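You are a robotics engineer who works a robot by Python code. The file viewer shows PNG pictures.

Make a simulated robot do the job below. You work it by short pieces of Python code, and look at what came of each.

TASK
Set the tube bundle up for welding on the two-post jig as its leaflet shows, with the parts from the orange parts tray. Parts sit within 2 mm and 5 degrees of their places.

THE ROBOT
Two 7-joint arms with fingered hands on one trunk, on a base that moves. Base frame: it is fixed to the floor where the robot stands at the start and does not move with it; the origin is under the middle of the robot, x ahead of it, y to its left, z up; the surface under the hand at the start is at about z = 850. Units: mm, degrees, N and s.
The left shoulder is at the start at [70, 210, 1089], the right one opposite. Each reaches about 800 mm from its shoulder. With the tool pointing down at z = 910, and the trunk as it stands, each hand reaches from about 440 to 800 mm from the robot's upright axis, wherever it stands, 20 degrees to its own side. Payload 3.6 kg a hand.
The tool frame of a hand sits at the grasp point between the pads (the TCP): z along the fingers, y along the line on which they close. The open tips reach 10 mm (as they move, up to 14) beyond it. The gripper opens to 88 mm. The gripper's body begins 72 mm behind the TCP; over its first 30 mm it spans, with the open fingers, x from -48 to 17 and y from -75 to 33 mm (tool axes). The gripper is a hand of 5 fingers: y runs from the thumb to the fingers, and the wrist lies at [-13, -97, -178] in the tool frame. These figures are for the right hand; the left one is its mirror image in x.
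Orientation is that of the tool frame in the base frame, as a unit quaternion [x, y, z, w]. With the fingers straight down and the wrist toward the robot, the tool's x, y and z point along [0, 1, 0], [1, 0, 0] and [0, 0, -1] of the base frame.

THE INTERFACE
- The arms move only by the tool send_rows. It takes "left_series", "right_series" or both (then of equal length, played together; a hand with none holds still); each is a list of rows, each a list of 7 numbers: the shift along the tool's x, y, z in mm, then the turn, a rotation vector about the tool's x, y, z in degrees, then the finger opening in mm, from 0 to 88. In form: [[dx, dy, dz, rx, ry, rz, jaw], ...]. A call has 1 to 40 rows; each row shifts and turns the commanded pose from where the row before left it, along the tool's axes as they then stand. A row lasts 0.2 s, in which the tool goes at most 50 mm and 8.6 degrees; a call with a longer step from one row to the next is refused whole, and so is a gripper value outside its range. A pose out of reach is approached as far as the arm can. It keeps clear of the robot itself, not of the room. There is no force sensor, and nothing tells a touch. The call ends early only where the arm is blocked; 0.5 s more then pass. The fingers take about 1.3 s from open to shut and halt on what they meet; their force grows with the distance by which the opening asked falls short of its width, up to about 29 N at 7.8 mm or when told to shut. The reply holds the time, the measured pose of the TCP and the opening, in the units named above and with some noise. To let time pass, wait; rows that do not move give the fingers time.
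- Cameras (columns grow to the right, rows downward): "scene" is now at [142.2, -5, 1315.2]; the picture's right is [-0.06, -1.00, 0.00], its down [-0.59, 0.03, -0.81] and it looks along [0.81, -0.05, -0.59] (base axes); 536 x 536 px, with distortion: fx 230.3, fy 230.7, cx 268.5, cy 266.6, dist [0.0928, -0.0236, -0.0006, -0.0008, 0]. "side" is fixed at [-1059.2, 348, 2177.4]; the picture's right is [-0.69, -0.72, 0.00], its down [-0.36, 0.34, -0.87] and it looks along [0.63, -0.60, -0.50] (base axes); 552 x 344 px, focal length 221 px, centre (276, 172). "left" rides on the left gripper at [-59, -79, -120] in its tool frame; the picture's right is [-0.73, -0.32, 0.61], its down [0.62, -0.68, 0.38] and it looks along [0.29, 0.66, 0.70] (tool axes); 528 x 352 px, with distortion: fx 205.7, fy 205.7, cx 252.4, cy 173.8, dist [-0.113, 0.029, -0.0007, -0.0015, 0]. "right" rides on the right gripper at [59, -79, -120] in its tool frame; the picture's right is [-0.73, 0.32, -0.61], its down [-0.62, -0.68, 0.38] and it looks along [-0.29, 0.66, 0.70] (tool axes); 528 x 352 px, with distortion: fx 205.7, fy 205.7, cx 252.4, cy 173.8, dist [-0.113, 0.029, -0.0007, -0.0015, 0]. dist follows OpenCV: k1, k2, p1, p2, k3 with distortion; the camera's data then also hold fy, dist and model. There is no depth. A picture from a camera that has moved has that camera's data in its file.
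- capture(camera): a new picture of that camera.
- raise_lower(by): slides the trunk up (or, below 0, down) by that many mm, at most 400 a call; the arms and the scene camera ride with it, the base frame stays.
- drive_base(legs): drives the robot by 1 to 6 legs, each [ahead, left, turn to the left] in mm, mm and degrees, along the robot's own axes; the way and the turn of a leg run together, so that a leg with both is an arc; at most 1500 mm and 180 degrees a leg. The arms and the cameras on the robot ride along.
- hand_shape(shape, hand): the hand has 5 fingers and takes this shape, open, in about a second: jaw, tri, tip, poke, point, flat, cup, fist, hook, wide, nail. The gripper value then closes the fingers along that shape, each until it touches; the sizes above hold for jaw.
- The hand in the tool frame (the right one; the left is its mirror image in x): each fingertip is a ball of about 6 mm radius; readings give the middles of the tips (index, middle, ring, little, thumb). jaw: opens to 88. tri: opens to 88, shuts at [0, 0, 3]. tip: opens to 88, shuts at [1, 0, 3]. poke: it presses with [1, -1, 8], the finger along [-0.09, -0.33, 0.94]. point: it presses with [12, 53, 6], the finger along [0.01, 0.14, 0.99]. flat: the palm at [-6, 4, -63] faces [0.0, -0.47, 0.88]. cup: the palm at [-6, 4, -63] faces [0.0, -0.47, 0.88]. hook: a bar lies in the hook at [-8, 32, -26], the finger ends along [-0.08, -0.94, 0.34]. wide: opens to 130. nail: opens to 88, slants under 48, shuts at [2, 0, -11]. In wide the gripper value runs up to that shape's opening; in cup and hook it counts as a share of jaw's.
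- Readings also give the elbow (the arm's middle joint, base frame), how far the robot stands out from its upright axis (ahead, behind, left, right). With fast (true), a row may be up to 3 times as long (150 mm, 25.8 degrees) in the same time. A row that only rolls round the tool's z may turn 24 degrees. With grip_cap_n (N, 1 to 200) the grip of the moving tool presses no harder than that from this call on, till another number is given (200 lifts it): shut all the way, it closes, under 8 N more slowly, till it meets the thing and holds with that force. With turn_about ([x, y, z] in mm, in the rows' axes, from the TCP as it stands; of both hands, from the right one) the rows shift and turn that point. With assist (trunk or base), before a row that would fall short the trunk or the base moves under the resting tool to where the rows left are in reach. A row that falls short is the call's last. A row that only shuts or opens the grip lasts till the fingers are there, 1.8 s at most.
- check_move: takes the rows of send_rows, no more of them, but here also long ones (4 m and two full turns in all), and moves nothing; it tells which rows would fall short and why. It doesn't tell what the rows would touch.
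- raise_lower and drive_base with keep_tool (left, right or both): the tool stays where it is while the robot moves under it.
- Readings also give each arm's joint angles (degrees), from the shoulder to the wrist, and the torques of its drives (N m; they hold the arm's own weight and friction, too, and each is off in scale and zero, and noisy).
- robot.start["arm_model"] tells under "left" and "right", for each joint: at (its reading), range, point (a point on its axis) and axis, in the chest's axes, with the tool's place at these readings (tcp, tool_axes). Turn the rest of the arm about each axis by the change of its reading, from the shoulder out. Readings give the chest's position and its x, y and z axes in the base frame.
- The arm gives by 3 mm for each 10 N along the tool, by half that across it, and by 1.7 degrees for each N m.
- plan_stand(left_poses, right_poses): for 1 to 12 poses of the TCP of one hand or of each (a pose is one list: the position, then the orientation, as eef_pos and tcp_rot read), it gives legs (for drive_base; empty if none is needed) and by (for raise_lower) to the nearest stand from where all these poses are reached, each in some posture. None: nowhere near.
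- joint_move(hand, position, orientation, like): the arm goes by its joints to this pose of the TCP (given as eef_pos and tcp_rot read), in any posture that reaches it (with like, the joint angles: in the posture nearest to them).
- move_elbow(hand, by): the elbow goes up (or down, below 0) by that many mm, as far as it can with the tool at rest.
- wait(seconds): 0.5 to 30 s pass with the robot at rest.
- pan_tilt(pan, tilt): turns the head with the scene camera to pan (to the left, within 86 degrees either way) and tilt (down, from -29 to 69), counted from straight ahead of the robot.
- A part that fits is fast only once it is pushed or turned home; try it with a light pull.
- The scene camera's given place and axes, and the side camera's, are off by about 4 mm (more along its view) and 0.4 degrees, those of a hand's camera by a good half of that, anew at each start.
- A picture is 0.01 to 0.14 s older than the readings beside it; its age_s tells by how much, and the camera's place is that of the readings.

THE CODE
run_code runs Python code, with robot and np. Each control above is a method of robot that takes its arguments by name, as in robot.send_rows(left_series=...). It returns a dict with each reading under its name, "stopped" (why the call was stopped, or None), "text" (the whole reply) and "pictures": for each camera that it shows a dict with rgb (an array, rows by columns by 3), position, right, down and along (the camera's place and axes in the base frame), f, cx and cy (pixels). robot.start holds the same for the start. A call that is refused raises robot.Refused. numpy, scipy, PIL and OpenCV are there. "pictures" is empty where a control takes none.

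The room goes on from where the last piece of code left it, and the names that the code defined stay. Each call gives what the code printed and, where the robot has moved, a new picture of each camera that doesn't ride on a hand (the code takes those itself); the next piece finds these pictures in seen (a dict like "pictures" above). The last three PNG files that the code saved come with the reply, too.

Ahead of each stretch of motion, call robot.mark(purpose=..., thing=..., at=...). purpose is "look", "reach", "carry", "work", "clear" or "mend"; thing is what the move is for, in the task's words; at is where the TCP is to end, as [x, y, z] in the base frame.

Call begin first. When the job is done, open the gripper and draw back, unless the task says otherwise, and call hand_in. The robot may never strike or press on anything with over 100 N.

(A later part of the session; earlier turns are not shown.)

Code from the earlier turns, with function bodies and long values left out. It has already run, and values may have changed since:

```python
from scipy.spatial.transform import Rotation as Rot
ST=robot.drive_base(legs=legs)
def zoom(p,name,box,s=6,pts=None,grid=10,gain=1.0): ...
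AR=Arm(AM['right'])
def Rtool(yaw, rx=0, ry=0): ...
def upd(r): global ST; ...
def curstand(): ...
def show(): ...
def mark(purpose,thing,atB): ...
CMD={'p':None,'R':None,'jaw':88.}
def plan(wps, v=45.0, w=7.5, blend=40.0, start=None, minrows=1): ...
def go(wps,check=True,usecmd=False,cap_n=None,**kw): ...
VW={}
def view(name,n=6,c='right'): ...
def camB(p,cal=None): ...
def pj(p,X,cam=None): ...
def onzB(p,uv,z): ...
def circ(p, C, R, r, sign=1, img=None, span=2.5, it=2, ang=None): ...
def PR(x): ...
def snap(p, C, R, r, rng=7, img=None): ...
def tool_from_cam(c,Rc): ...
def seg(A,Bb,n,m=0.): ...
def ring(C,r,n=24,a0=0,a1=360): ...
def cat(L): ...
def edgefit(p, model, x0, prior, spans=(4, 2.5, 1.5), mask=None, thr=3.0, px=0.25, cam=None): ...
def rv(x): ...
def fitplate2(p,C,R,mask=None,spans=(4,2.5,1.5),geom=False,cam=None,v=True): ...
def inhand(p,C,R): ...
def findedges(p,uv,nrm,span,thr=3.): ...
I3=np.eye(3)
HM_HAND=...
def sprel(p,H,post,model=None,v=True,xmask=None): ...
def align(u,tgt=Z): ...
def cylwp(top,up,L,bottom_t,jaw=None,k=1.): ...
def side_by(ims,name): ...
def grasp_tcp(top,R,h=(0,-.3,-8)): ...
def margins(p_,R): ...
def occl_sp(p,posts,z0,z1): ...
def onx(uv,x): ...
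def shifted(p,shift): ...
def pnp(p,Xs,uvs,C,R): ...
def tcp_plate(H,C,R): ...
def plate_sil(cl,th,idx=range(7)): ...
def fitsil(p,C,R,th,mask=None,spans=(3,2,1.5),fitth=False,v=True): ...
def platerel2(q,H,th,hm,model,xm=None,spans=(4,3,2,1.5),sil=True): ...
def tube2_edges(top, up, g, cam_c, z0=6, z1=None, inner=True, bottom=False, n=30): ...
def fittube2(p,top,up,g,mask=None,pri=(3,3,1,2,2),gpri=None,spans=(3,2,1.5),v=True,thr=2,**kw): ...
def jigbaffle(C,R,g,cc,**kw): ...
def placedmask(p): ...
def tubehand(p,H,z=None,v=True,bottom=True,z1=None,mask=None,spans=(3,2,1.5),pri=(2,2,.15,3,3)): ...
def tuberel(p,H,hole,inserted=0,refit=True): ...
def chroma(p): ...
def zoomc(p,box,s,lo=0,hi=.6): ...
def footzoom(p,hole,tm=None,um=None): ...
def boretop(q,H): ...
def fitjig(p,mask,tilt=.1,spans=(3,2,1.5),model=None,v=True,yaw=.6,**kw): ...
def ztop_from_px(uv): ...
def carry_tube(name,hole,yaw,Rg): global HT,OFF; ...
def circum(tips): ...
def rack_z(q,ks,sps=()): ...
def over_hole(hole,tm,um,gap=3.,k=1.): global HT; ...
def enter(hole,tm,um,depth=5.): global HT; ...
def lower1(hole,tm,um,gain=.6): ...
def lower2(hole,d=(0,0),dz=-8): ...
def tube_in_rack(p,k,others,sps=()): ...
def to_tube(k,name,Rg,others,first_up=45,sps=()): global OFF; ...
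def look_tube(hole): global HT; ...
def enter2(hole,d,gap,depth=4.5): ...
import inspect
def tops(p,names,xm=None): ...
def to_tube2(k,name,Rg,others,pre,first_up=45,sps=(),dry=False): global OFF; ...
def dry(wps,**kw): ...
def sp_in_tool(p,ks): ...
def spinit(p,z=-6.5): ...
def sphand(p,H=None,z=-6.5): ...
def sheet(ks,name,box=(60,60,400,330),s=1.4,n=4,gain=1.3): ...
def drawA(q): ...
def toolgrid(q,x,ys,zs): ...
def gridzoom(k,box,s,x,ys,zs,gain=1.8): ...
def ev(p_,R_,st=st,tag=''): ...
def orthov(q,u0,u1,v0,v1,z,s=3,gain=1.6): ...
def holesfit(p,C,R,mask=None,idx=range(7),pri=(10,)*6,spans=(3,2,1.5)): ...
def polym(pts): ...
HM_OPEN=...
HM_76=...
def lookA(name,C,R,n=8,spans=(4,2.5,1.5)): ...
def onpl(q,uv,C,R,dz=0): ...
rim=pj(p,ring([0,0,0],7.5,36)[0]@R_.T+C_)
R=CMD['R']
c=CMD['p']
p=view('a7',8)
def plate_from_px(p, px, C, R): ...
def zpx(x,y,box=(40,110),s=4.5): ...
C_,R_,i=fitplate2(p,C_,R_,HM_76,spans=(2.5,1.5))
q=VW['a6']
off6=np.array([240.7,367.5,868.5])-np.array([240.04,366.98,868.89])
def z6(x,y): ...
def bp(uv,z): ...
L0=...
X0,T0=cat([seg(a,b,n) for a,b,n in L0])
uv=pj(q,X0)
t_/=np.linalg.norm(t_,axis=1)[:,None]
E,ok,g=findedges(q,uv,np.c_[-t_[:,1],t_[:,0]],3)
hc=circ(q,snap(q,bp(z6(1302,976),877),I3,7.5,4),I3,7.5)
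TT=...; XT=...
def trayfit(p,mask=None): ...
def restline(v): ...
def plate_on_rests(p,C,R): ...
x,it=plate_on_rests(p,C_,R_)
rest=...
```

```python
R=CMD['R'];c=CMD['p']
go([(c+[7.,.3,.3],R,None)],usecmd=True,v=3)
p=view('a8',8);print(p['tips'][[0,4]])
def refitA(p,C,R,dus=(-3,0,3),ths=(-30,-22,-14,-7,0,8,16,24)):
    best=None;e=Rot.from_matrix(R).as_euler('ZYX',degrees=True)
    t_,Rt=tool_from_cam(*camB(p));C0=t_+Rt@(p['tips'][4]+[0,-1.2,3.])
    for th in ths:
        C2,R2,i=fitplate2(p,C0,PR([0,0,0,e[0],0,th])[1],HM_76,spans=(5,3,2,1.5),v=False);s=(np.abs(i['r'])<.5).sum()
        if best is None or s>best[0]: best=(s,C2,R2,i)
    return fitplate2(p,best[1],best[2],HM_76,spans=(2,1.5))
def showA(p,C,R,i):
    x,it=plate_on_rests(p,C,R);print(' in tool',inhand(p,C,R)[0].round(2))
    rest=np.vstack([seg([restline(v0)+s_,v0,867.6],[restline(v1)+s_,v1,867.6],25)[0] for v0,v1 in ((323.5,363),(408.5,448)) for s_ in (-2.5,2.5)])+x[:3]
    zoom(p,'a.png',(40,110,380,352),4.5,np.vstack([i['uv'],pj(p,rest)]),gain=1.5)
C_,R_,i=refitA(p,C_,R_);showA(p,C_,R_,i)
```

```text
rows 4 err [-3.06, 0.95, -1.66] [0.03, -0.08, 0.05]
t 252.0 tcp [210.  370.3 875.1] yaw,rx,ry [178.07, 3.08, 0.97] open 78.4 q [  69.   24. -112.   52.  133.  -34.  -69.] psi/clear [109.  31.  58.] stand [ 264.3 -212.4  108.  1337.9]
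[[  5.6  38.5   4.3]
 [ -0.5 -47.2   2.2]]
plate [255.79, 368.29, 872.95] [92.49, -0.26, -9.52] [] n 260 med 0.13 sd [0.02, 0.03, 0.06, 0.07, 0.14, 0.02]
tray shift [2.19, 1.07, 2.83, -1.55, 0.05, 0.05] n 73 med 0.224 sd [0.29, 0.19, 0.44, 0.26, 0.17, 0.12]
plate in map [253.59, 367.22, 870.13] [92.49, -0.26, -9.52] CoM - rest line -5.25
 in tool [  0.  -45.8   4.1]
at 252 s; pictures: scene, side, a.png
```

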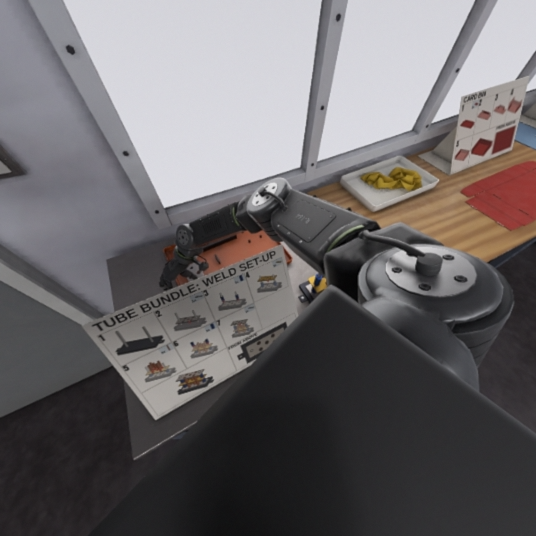

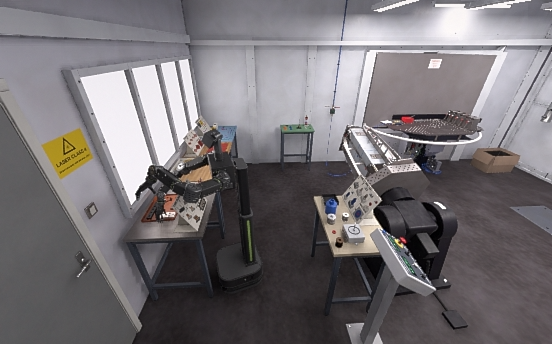

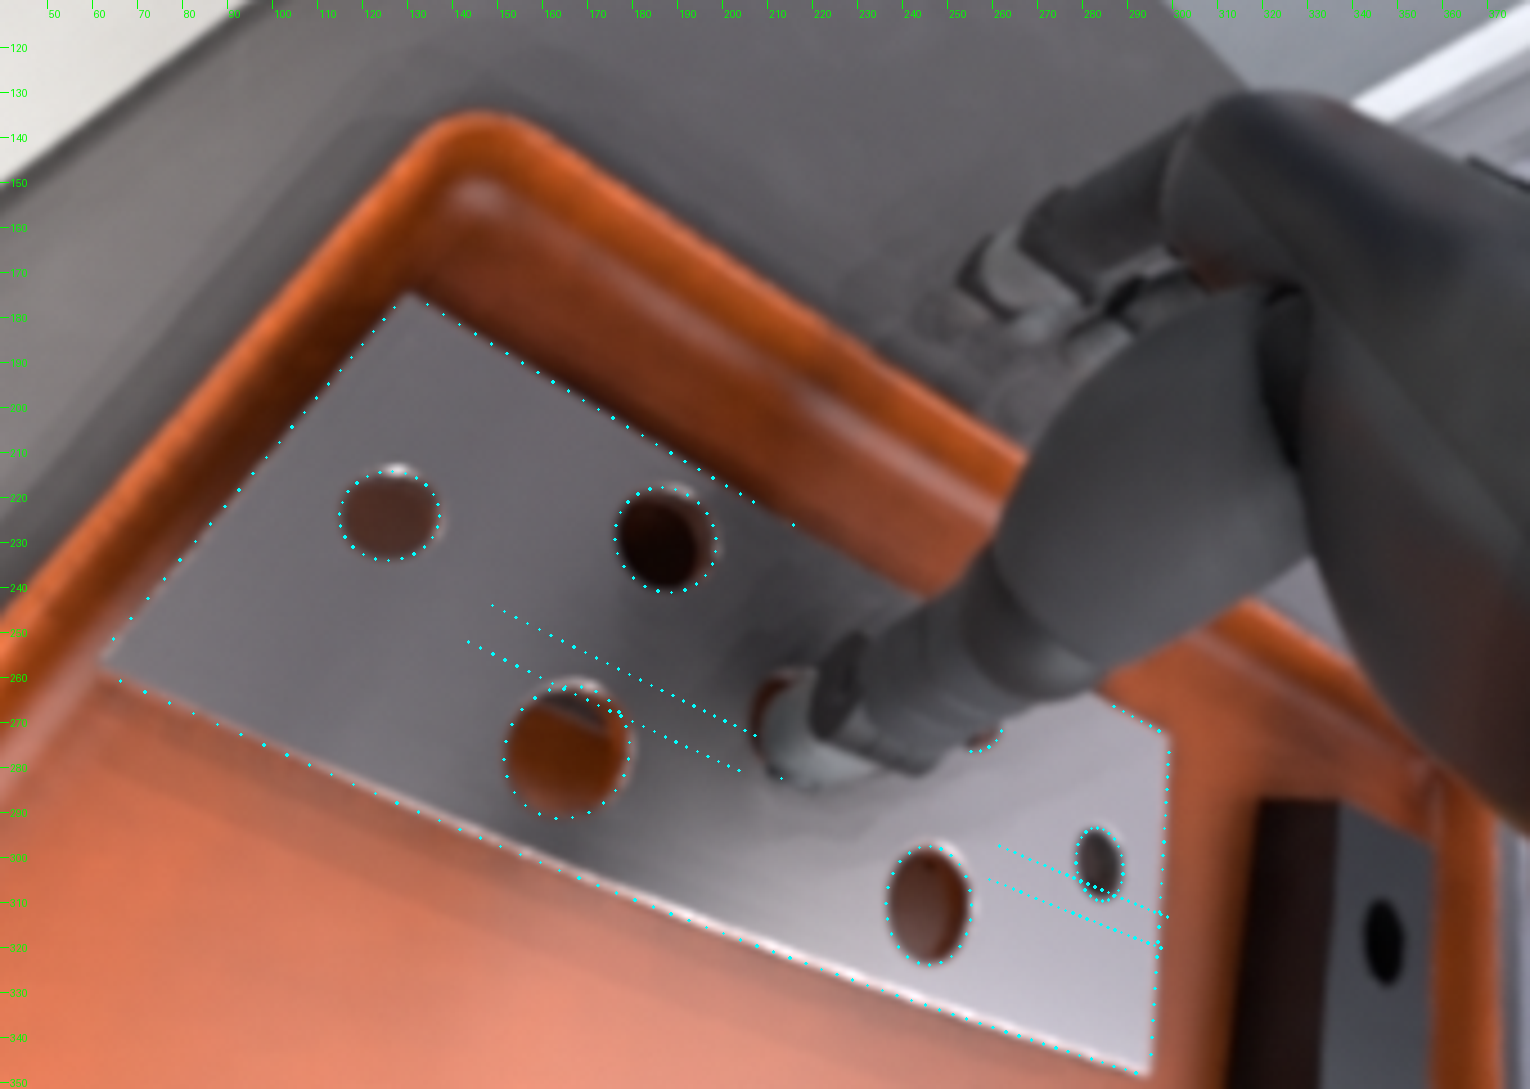

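```python
def trayfit(p,mask=None,x0=(0,0,0),spans=(5,3,2,1.5)):
    piv=np.array([240,368,868.])+0;x0=np.array(x0,float)
    x,i=edgefit(p,lambda x:((XT-piv)@rv(x[3:]*.1).T+piv+x[:3]+x0,TT@rv(x[3:]*.1).T),np.zeros(6),[2,2,2,.5,.5,1],spans,HM_76 if mask is None else mask);x[:3]+=x0;x[3:]*=.1
    print('tray shift',x.round(2).tolist(),'n',i['n'],'med',i['med'],'sd',i['sd']);return x,i
for x0 in [(0,0,0),(2,0,0),(-2,0,0)]: x,it=trayfit(p,x0=x0)
zoom(p,'a.png',(40,110,380,352),4.5,pj(p,XT),gain=1.5)
print(camB(p)[0],camB(VW['a7'])[0],p['tcp'][0],VW['a7']['tcp'][0])
```

```text
tray shift [3.24, 0.18, 0.07, 0.0, -0.0, 0.32] n 81 med 0.137 sd [0.11, 0.05, 0.11, 0.49, 0.49, 0.62]
tray shift [3.24, 0.18, 0.07, 0.0, -0.0, 0.32] n 81 med 0.137 sd [0.11, 0.05, 0.11, 0.49, 0.49, 0.62]
tray shift [2.17, 1.05, 2.8, -1.53, 0.01, 0.03] n 74 med 0.231 sd [0.25, 0.16, 0.37, 2.23, 0.51, 0.95]
[281.4 310.7 999.1] [274.2 309.  999.4] [210.  370.3 875.1] [201.3 370.4 873.9]
at 252 s; pictures: a.png
```

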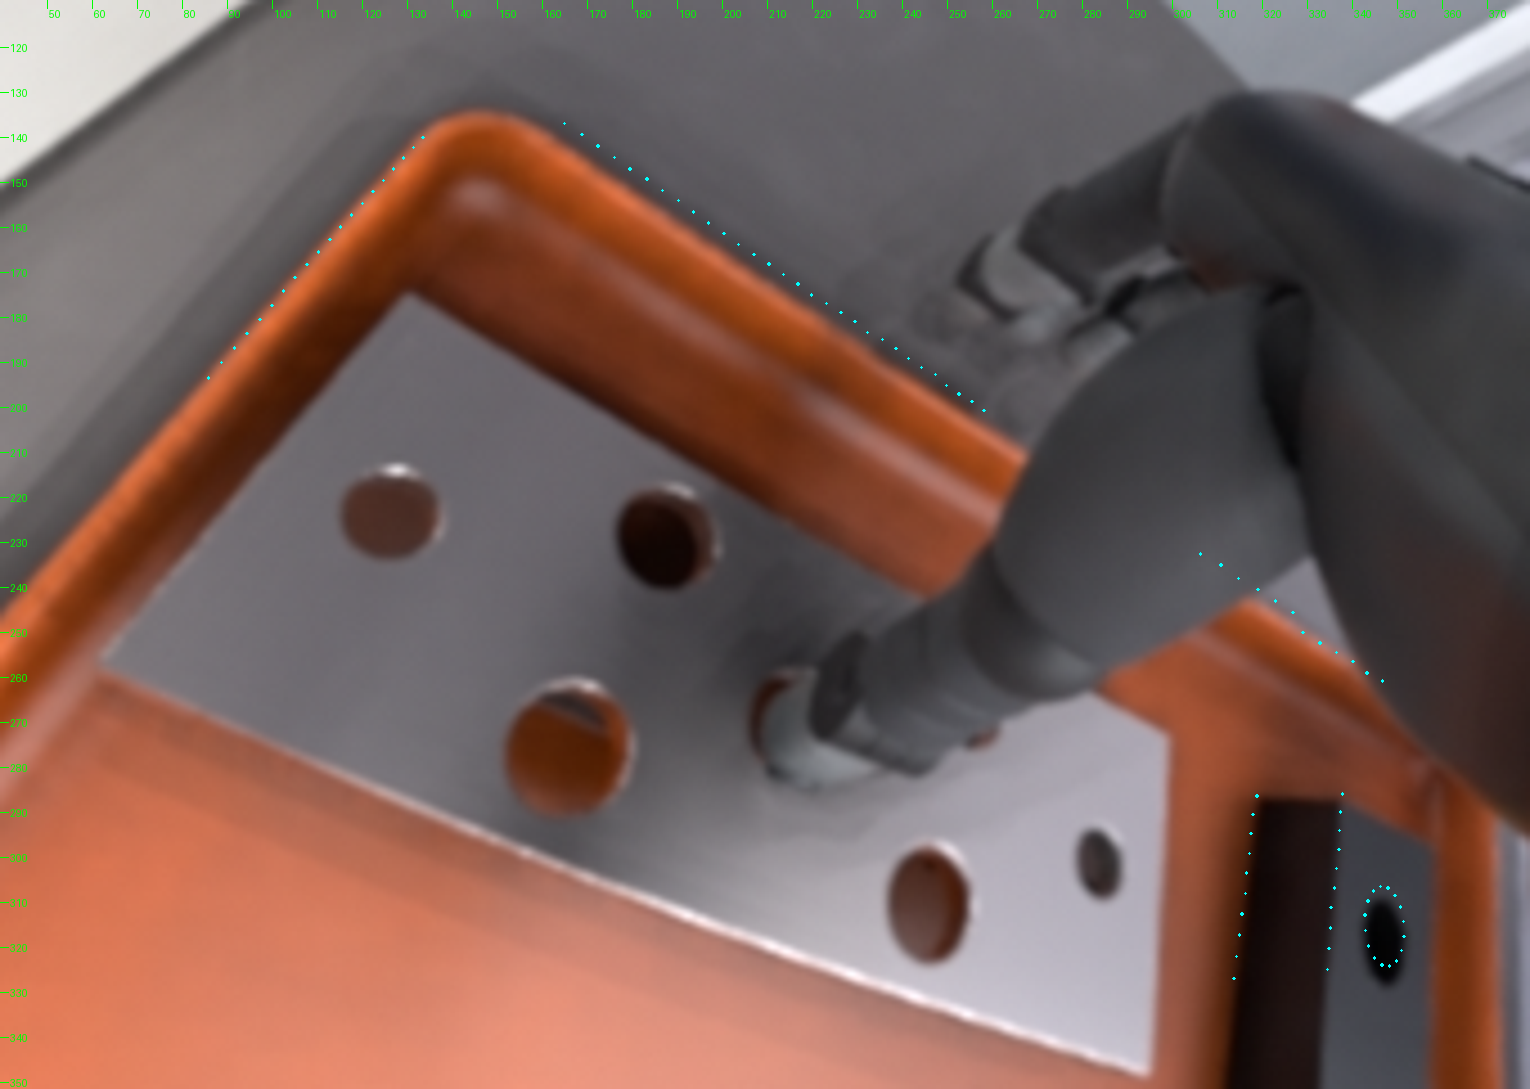

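```python
TX=np.array([3.24,.18,.07])
def plate_on_rests(p,C,R):
    global TX
    best=None
    for dx in (0,2,4):
        x,i=edgefit(p,lambda x:((XT-[240,368,868.])@rv(x[3:]*[.1,.1,1]).T+[240,368,868.]+x[:3]+TX+[dx,0,0],TT@rv(x[3:]*[.1,.1,1]).T),np.zeros(6),[2,2,2,.02,.02,.5],(5,3,2,1.5),HM_76)
        x[:3]+=TX+[dx,0,0];s=(np.abs(i['r'])<.4).sum()
        if best is None or s>best[0]: best=(s,x,i)
    s,x,i=best;TX=x[:3].copy();print('tray shift',x[[0,1,2,5]].round(2).tolist(),'n',i['n'],'good',s,'med',i['med'])
    Cm=C-x[:3];com=Cm-R[:,2]*3;e=Rot.from_matrix(R).as_euler('ZYX',degrees=True)
    print('plate in tray map',Cm.round(2).tolist(),e.round(2).tolist(),'CoM - rest line',round(com[0]-restline(com[1]),2));return x,i
plate_on_rests(p,C_,R_)
R=CMD['R'];c=CMD['p']
go([(c+[5.,.2,.2],R,None)],usecmd=True,v=3)
p=view('a9',8);print(p['tips'][[0,4]])
C_,R_,i=refitA(p,C_,R_);showA(p,C_,R_,i)
```

```text
tray shift [3.25, 0.19, 0.07, 0.33] n 81 good 67 med 0.137
plate in tray map [252.54, 368.11, 872.88] [92.49, -0.26, -9.52] CoM - rest line -6.26
rows 4 err [-2.58, 2.07, -1.06] [0.13, -0.13, 0.05]
t 253.4 tcp [215.5 371.6 875.9] yaw,rx,ry [178.07, 3.13, 0.86] open 76.9 q [  70.   25. -114.   53.  136.  -34.  -70.] psi/clear [113.  35.  64.] stand [ 264.4 -212.7  108.  1337.9]
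[[  3.1  37.1   6. ]
 [  0.  -45.7   1.6]]
plate [259.2, 368.48, 873.41] [92.66, -0.03, 0.12] [] n 254 med 0.12 sd [0.02, 0.03, 0.06, 0.06, 0.16, 0.02]
tray shift [4.41, -0.02, 0.07, 0.24] n 78 good 64 med 0.161
plate in tray map [254.79, 368.51, 873.35] [92.66, -0.03, 0.12] CoM - rest line -4.49
 in tool [  0.1 -43.    4.3]
at 253 s; pictures: scene, side, a.png
```

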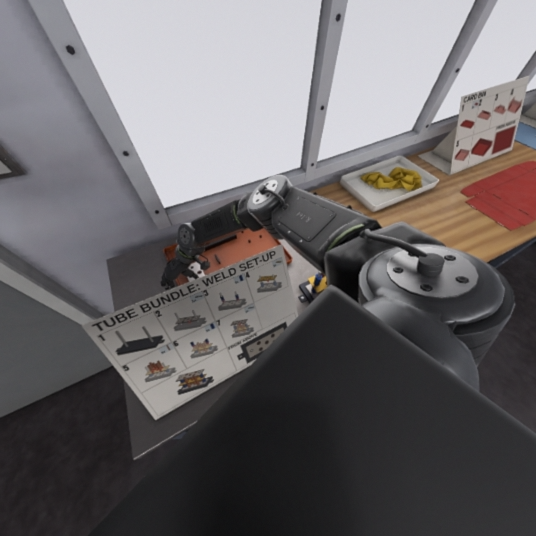

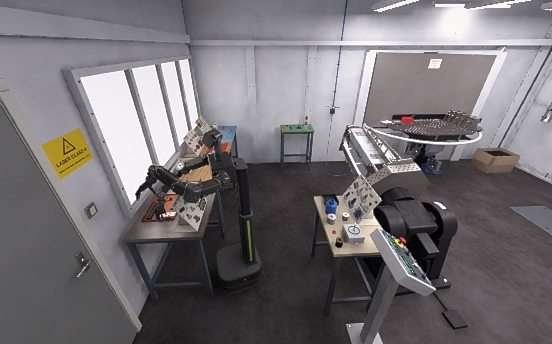

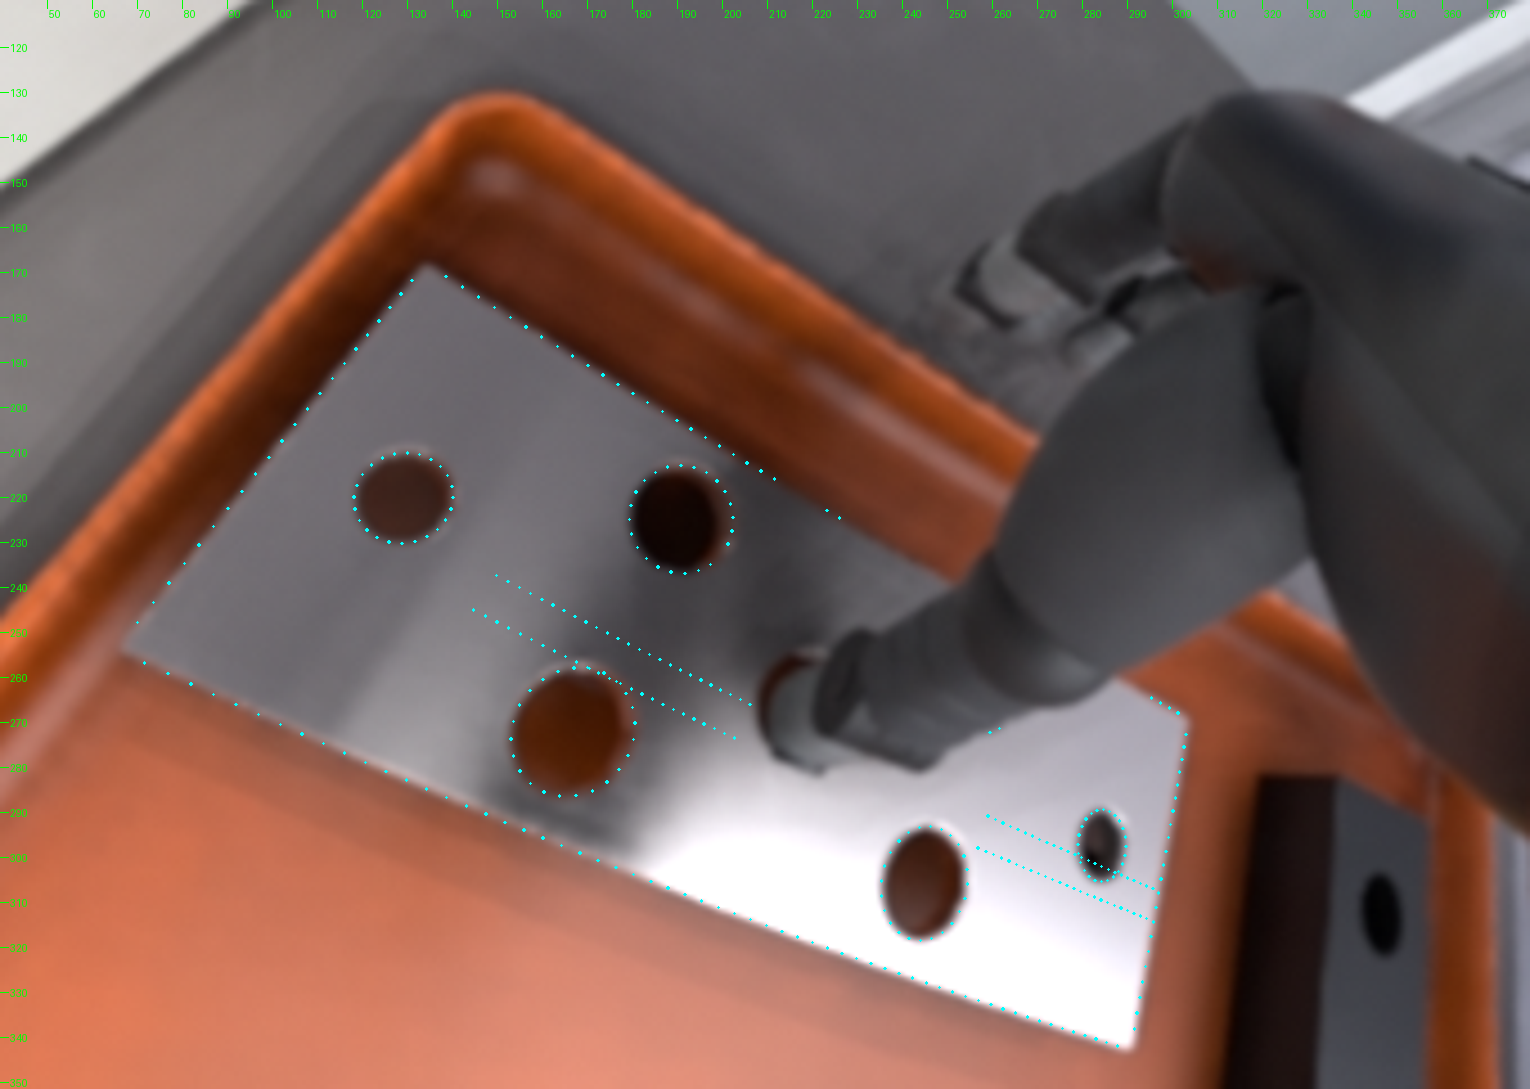

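```python
rim=pj(p,ring([0,0,0],7.5,36)[0]@R_.T+C_);z9=zoom(p,None,(190,240,260,300),10,rim,gain=1.4)
R=CMD['R'];c=CMD['p']
go([(c+[0,0,1.3],R,None),(c+[3.5,.15,1.3],R,None)],usecmd=True,v=2.5,blend=.5)
p=view('a10',8);print(p['tips'][[0,4]])
C_,R_,i=refitA(p,C_,R_);showA(p,C_,R_,i)
rim=pj(p,ring([0,0,0],7.5,36)[0]@R_.T+C_);side_by([z9,zoom(p,None,(190,240,260,300),10,rim,gain=1.4)],'b.png')
```

```text
rows 4 err [-3.05, 1.63, -1.46] [0.13, -0.13, 0.05]
t 254.6 tcp [218.6 371.4 876.8] yaw,rx,ry [178.07, 3.13, 0.86] open 78.5 q [  70.   26. -114.   54.  135.  -34.  -70.] psi/clear [112.  37.  62.] stand [ 264.5 -212.4  108.  1337.8]
[[  4.7  39.3   5.8]
 [  0.3 -45.3   2.7]]
plate [261.71, 368.5, 874.04] [93.62, -0.1, 0.11] [] n 253 med 0.118 sd [0.02, 0.03, 0.06, 0.06, 0.17, 0.02]
tray shift [5.25, 0.08, 0.63, 0.9] n 78 good 63 med 0.192
plate in tray map [256.46, 368.42, 873.4] [93.62, -0.1, 0.11] CoM - rest line -2.83
 in tool [ -0.2 -43.1   5.4]
at 255 s; pictures: scene, side, a.png, b.png
```

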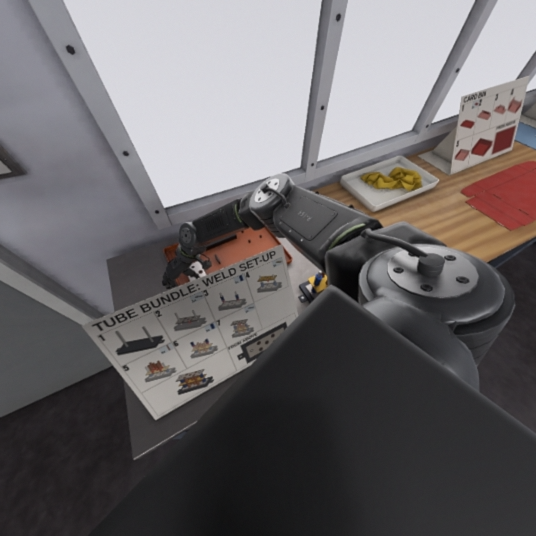

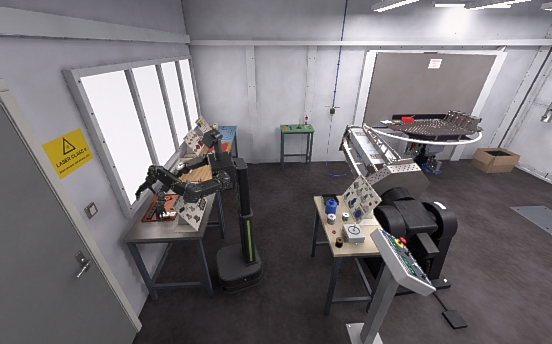

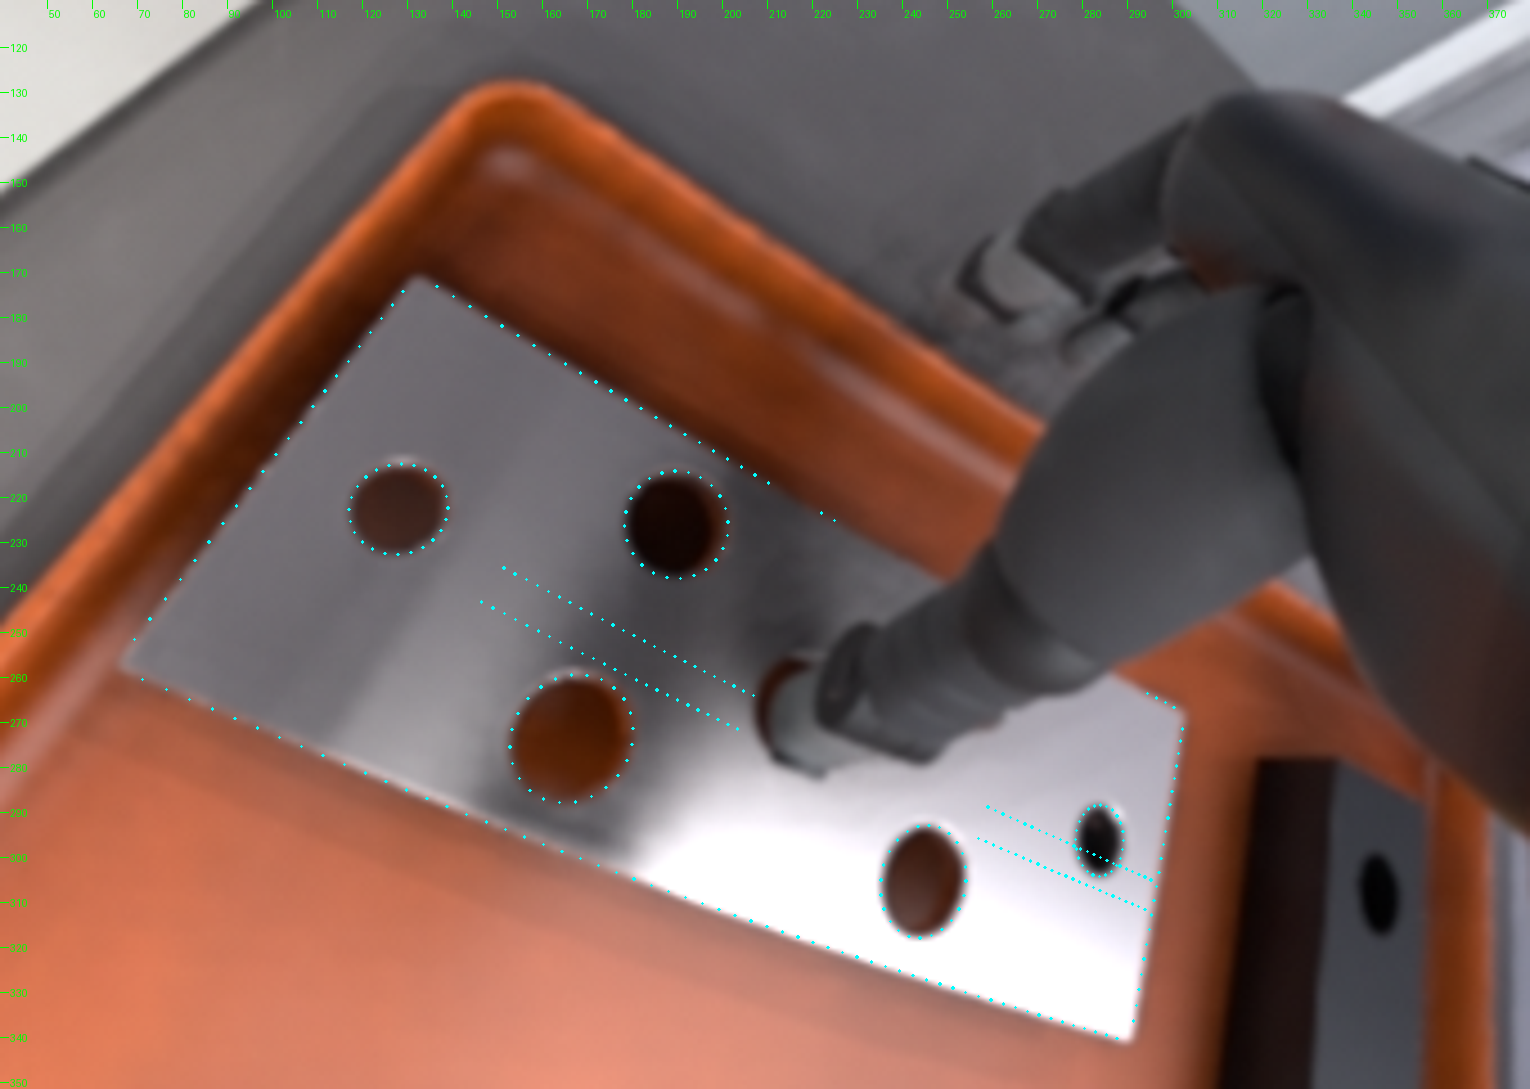

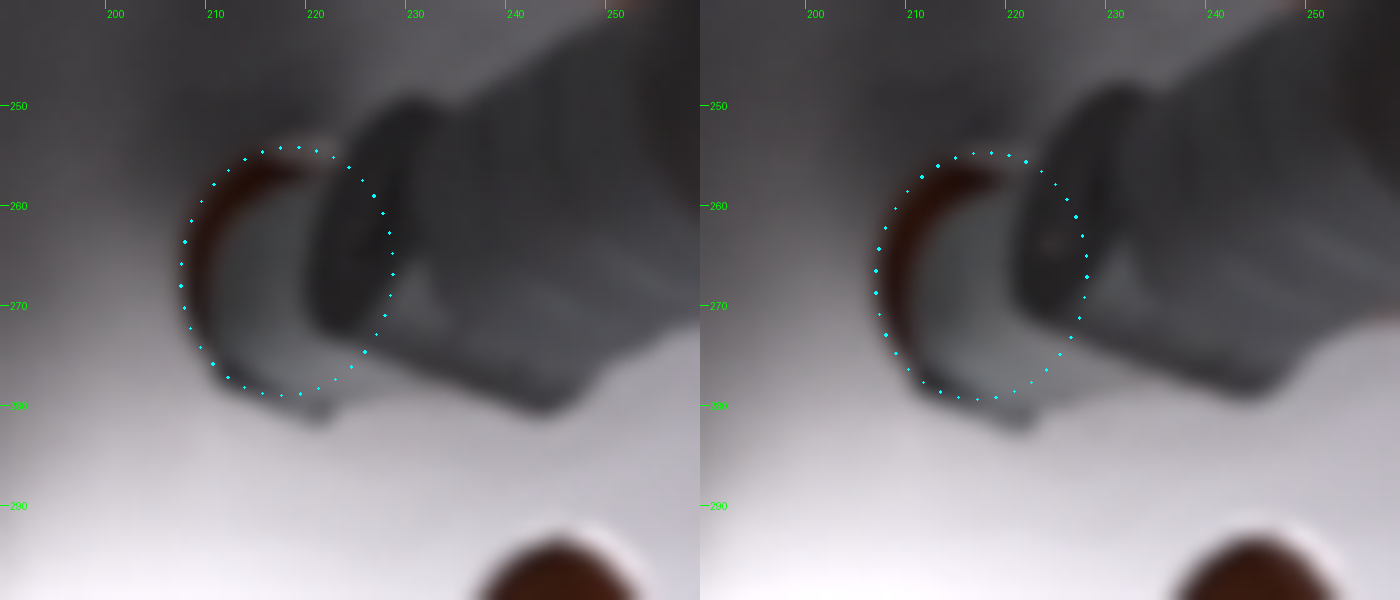

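```python
R=CMD['R'];c=CMD['p']
go([(c+[3.7,.2,.5],R,None)],usecmd=True,v=2.5)
p=view('a11',8);print(p['tips'][[0,4]])
C_,R_,i=refitA(p,C_,R_);showA(p,C_,R_,i)
zoom(p,'b.png',(265,275,305,320),18,pj(p,np.vstack([ring([60,0,0],5.5,24)[0],ring([60,0,-6],5.5,24)[0],seg([50,0,-6],[70,0,-6],20)[0]])@R_.T+C_),gain=2)
```

```text
rows 3 err [-2.54, 1.92, -0.16] [0.03, -0.08, 0.05]
t 255.8 tcp [222.8 371.8 878.6] yaw,rx,ry [178.07, 3.08, 0.97] open 79.3 q [  71.   26. -114.   54.  135.  -34.  -70.] psi/clear [112.  37.  64.] stand [ 265.2 -213.5  108.  1337.8]
[[  3.6  37.3   4.2]
 [  0.5 -46.6   1.9]]
plate [272.0, 369.16, 871.44] [93.66, -0.29, 26.41] [] n 275 med 0.114 sd [0.03, 0.03, 0.08, 0.08, 0.13, 0.02]
tray shift [2.98, -0.26, 1.38, 0.27] n 78 good 63 med 0.145
plate in tray map [269.02, 369.41, 870.06] [93.66, -0.29, 26.41] CoM - rest line 8.45
 in tool [ -0.3 -48.4   9.4]
at 256 s; pictures: scene, side, a.png, b.png
```

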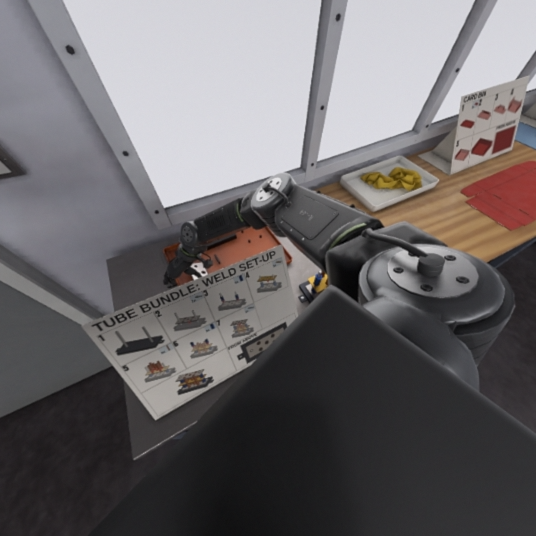

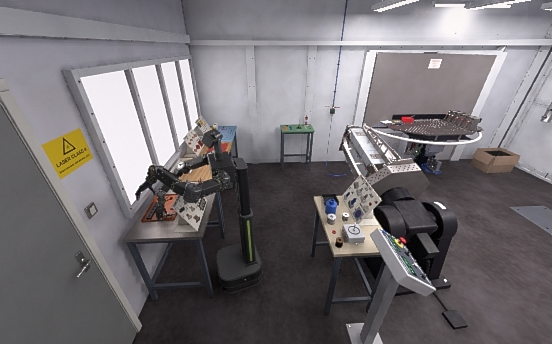

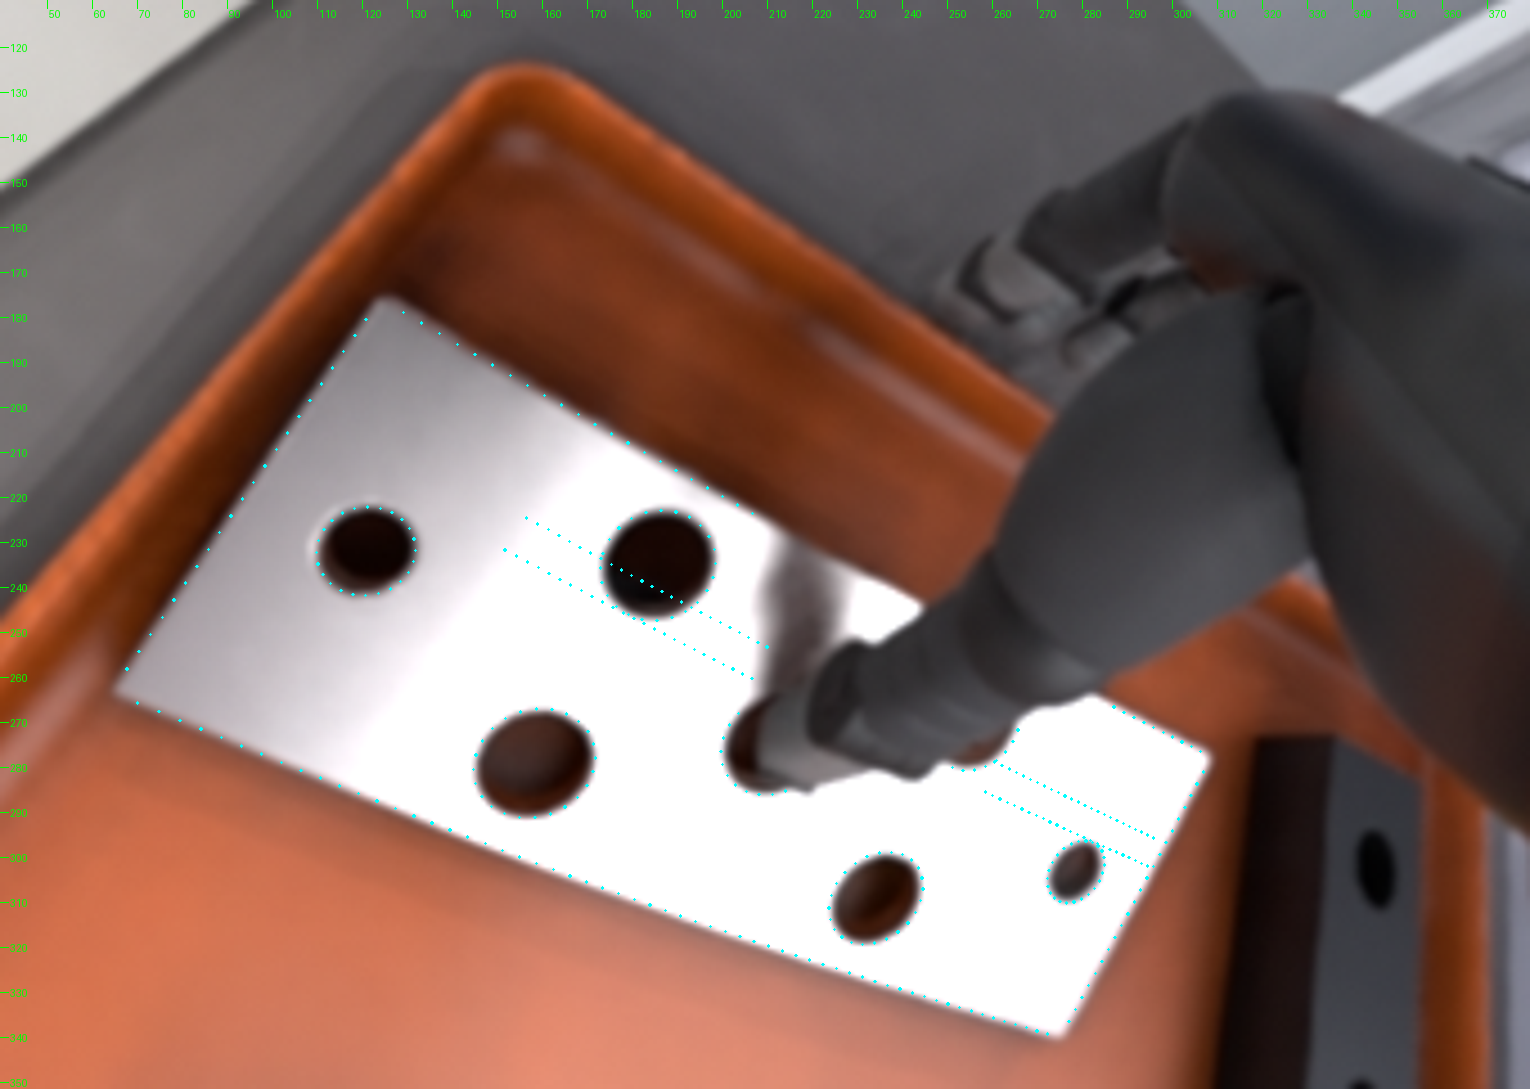

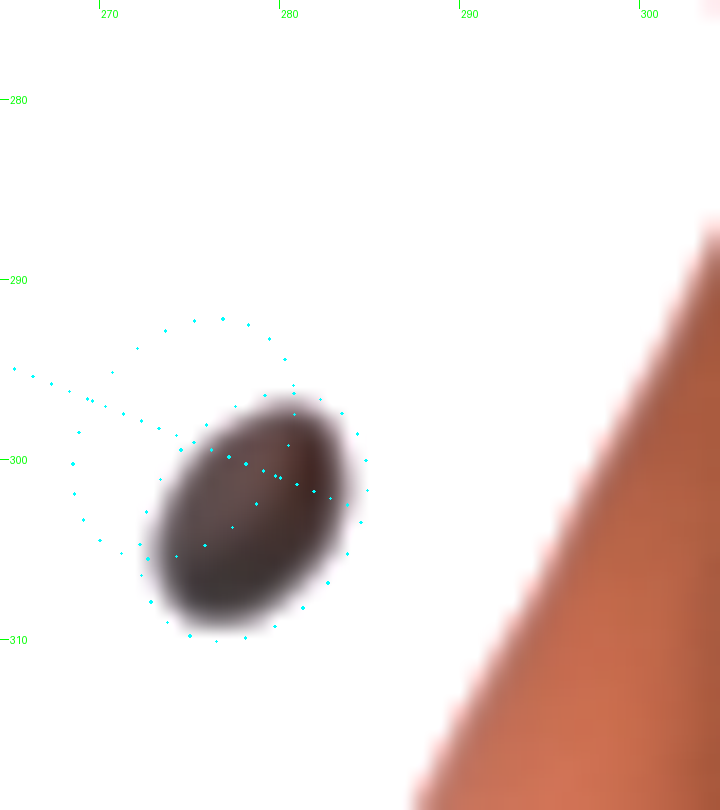

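```python
st=np.array(curstand())
for yaw in (183.6,178):
  for rx,ry in ((-10,1),(-10,4),(-10,-3),(0,1),(2,2)):
    ev((278.5 if rx<-5 else 262,366,879.5 if rx<-5 else 873),Rtool(yaw,rx,ry),st,'yaw %g rx %g ry %g'%(yaw,rx,ry))
print(ST['right_joint angles'],AR.rng.T,ST['right_fingertips'],ST['stands out'])
print(ST['text'][-900:])
```

```text
yaw 183.6 rx -10 ry 1 q4 52 90:31/-7 100:21/4 110:9/16 120:-4/28 130:-13/36 140:0/43 150:-3/48
yaw 183.6 rx -10 ry 4 q4 47 90:27/-7 100:20/3 110:8/15 120:-3/26 130:-15/35 140:-2/42 150:-2/46
yaw 183.6 rx -10 ry -3 q4 57 90:35/-5 100:23/4 110:9/15 120:-5/26 130:-10/35 140:4/43 150:-3/50
yaw 183.6 rx 0 ry 1 q4 54 90:34/0 100:36/14 110:24/27 120:10/37 130:-4/45 140:-12/52 150:-4/57
yaw 183.6 rx 2 ry 2 q4 53 90:32/3 100:36/16 110:26/29 120:13/40 130:0/47 140:-15/54 150:-4/59
yaw 178 rx -10 ry 1 q4 57 90:35/-6 100:23/4 110:9/15 120:-6/25 130:-10/35 140:5/43 150:-3/49
yaw 178 rx -10 ry 4 q4 53 90:33/-8 100:21/4 110:8/16 120:-5/26 130:-12/35 140:2/42 150:-3/48
yaw 178 rx -10 ry -3 q4 62 90:38/-10 100:24/0 110:9/12 120:-7/23 130:-6/34 140:5/42 150:-4/47
yaw 178 rx 0 ry 1 q4 58 90:38/-2 100:39/13 110:26/26 120:11/36 130:-4/45 140:-10/53 150:-5/57
yaw 178 rx 2 ry 2 q4 57 90:36/1 100:41/15 110:29/29 120:15/39 130:0/47 140:-14/55 150:-5/59
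[70.6, 26.3, -113.6, 54.3, 135.1, -33.7, -70.2] [[ -66.  -23. -147.    2. -164.  -81. -172.]
 [ 170.  147.  147.  144.  164.   81.  172.]] [[3.6, 37.3, 4.2], [-9.3, 44.0, 2.8], [-23.1, 45.9, -0.2], [-35.9, 42.8, -12.7], [0.5, -46.6, 1.9]] [632.0, 267.0, 496.0, 396.0]
4, 50.9, -91.7, 102.7, 80.3, -81.2, 52.7]
left_joint torques: [12.93, -3.68, 6.61, -1.06, -0.35, 0.3, -0.14]
left_elbow: [43.9, -48.4, 1431.1]
right_eef_pos: [689.3, 14.6, 878.6]
right_tcp_rot: [-0.399, 0.916, -0.028, 0.003]
right_opening: 79.3
right_shape: jaw
right_fingertips: [[3.6, 37.3, 4.2], [-9.3, 44.0, 2.8], [-23.1, 45.9, -0.2], [-35.9, 42.8, -12.7], [0.5, -46.6, 1.9]]
right_joint angles: [70.6, 26.3, -113.6, 54.3, 135.1, -33.7, -70.2]
right_joint torques: [19.33, 1.96, 3.52, -0.44, 0.26, 0.01, 0.04]
right_elbow: [763.6, -273.5, 1232.0]
right joints allow a turn about the tool's z of: [20.0, -20.0]
trunk travel left (down, up): [-875.0, 65.0]
robot x, y, heading: [334.4, -459.3, 67.1]
stands out: [632.0, 267.0, 496.0, 396.0]
chest position: [337.6, -455.2, 1337.8]
chest axes: [[0.391, 0.9204, -0.0032], [-0.9204, 0.391, -0.0002], [0.0011, 0.003, 1.0]]
head pan, tilt: [-44.9, 55.0]
at 256 s; pictures: none, as the robot has not moved
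```

```python
t_,Rt=tool_from_cam(*camB(p));print('cam tcp - cmd',(t_-CMD['p']).round(2))
Rm6=Rtool(183.6,-4,1);ev((278,369,882),Rm6,st,'press')
P6=np.array([248.5,0,893.])-Rm6@np.array([5,29.5,3.5]);P6[1]=369.5;print(P6)
OFF=(t_-CMD['p']);OFF=.5*OFF+.5*np.array([-3.,1.3,-1.3]);print(OFF)
mark('mend','steel plate',P6-[0,0,13])
c=CMD['p']
rows,Pk,Rk,j=plan([(c+[3,0,14],CMD['R'],None),(c+[25,-1,22],Rtool(181,-1,1),None),(P6-OFF,Rm6,None)],start=(c,CMD['R']),v=18,w=4,blend=8)
for n,r_ in enumerate(rows): r_[6]=76. if n<3 else 47.
print(np.round(rows,1),np.round(Pk+OFF,1))
ck=robot.check_move(right_series=rows);assert ck['text'].startswith('every row is in reach'),ck['text']
upd(robot.send_rows(right_series=rows));CMD.update(p=Pk[-1],R=Rk[-1],jaw=47.);show();print(ST['right_fingertips'])
p=view('a12',8)
HM_50=HM_HAND|polym([(212,240),(230,232),(256,226),(275,195),(300,175),(345,175),(345,255),(290,264),(262,270),(244,276),(212,268)])|polym([(238,172),(270,140),(300,140),(300,200),(270,205),(240,195)])
C_,R_,i=fitplate2(p,C_,R_,HM_50);H_=inhand(p,C_,R_);print(H_[0].round(2))
t_,Rt=tool_from_cam(*camB(p));print('tips',(p['tips']@Rt.T+t_).round(1).tolist());print('in plate frame',((p['tips']@Rt.T+t_-C_)@R_).round(1).tolist())
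zoom(p,'a.png',(40,110,380,352),4.5,np.vstack([i['uv'],pj(p,p['tips']@Rt.T+t_)]),gain=1.3)
```

```text
cam tcp - cmd [-2.1  0.6 -0.5]
press q4 54 90:32/0 100:31/14 110:18/28 120:4/38 130:-9/47 140:-7/54 150:-4/60
[277.8 369.5 894.3]
[-2.6  1.  -0.9]
[[  0.1  -1.8  -6.6   0.    0.    0.   76. ]
 [  0.2  -8.8  -9.3  -1.2  -0.   -0.9  76. ]
 [  0.4 -14.5  -4.   -2.6  -0.   -2.   76. ]
 [  0.5 -15.    1.3  -1.6   0.1  -1.4  47. ]
 [  0.5 -10.7   1.5  -1.    0.   -0.9  47. ]
 [  0.3  -5.3   0.7  -0.5   0.   -0.5  47. ]] [[222.8 370.9 877.9]
 [224.2 370.9 884.6]
 [232.5 370.6 894.3]
 [246.9 370.  898.7]
 [261.9 369.7 897.3]
 [272.5 369.6 895.3]
 [277.8 369.5 894.3]]
t 257.7 tcp [278.8 371.2 893. ] yaw,rx,ry [-176.7, -3.99, 0.85] open 46.4 q [  66.   37. -102.   58.  138.  -42.  -86.] psi/clear [106.  29.  68.] stand [ 265.4 -213.5  108.  1337.7]
[[4.4, 29.9, 3.2], [-9.4, 29.1, 2.9], [-23.3, 30.4, 1.3], [-36.0, 32.4, -11.1], [0.8, -29.6, 1.9]]
plate [274.12, 368.48, 870.12] [93.65, -0.29, 22.93] [] n 170 med 0.092 sd [0.07, 0.05, 0.11, 0.15, 0.46, 0.1]
[-0.1  2.9 23.4]
tips [[248.9, 362.8, 892.3], [248.9, 376.6, 892.3], [246.9, 390.4, 893.8], [245.0, 403.2, 906.1], [308.0, 369.9, 889.3]]
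in plate frame [[-4.0, 32.1, 10.5], [9.8, 31.3, 10.8], [23.7, 32.9, 11.7], [36.7, 38.7, 22.5], [-0.7, -23.8, 30.8]]
at 258 s; pictures: scene, side, a.png
```

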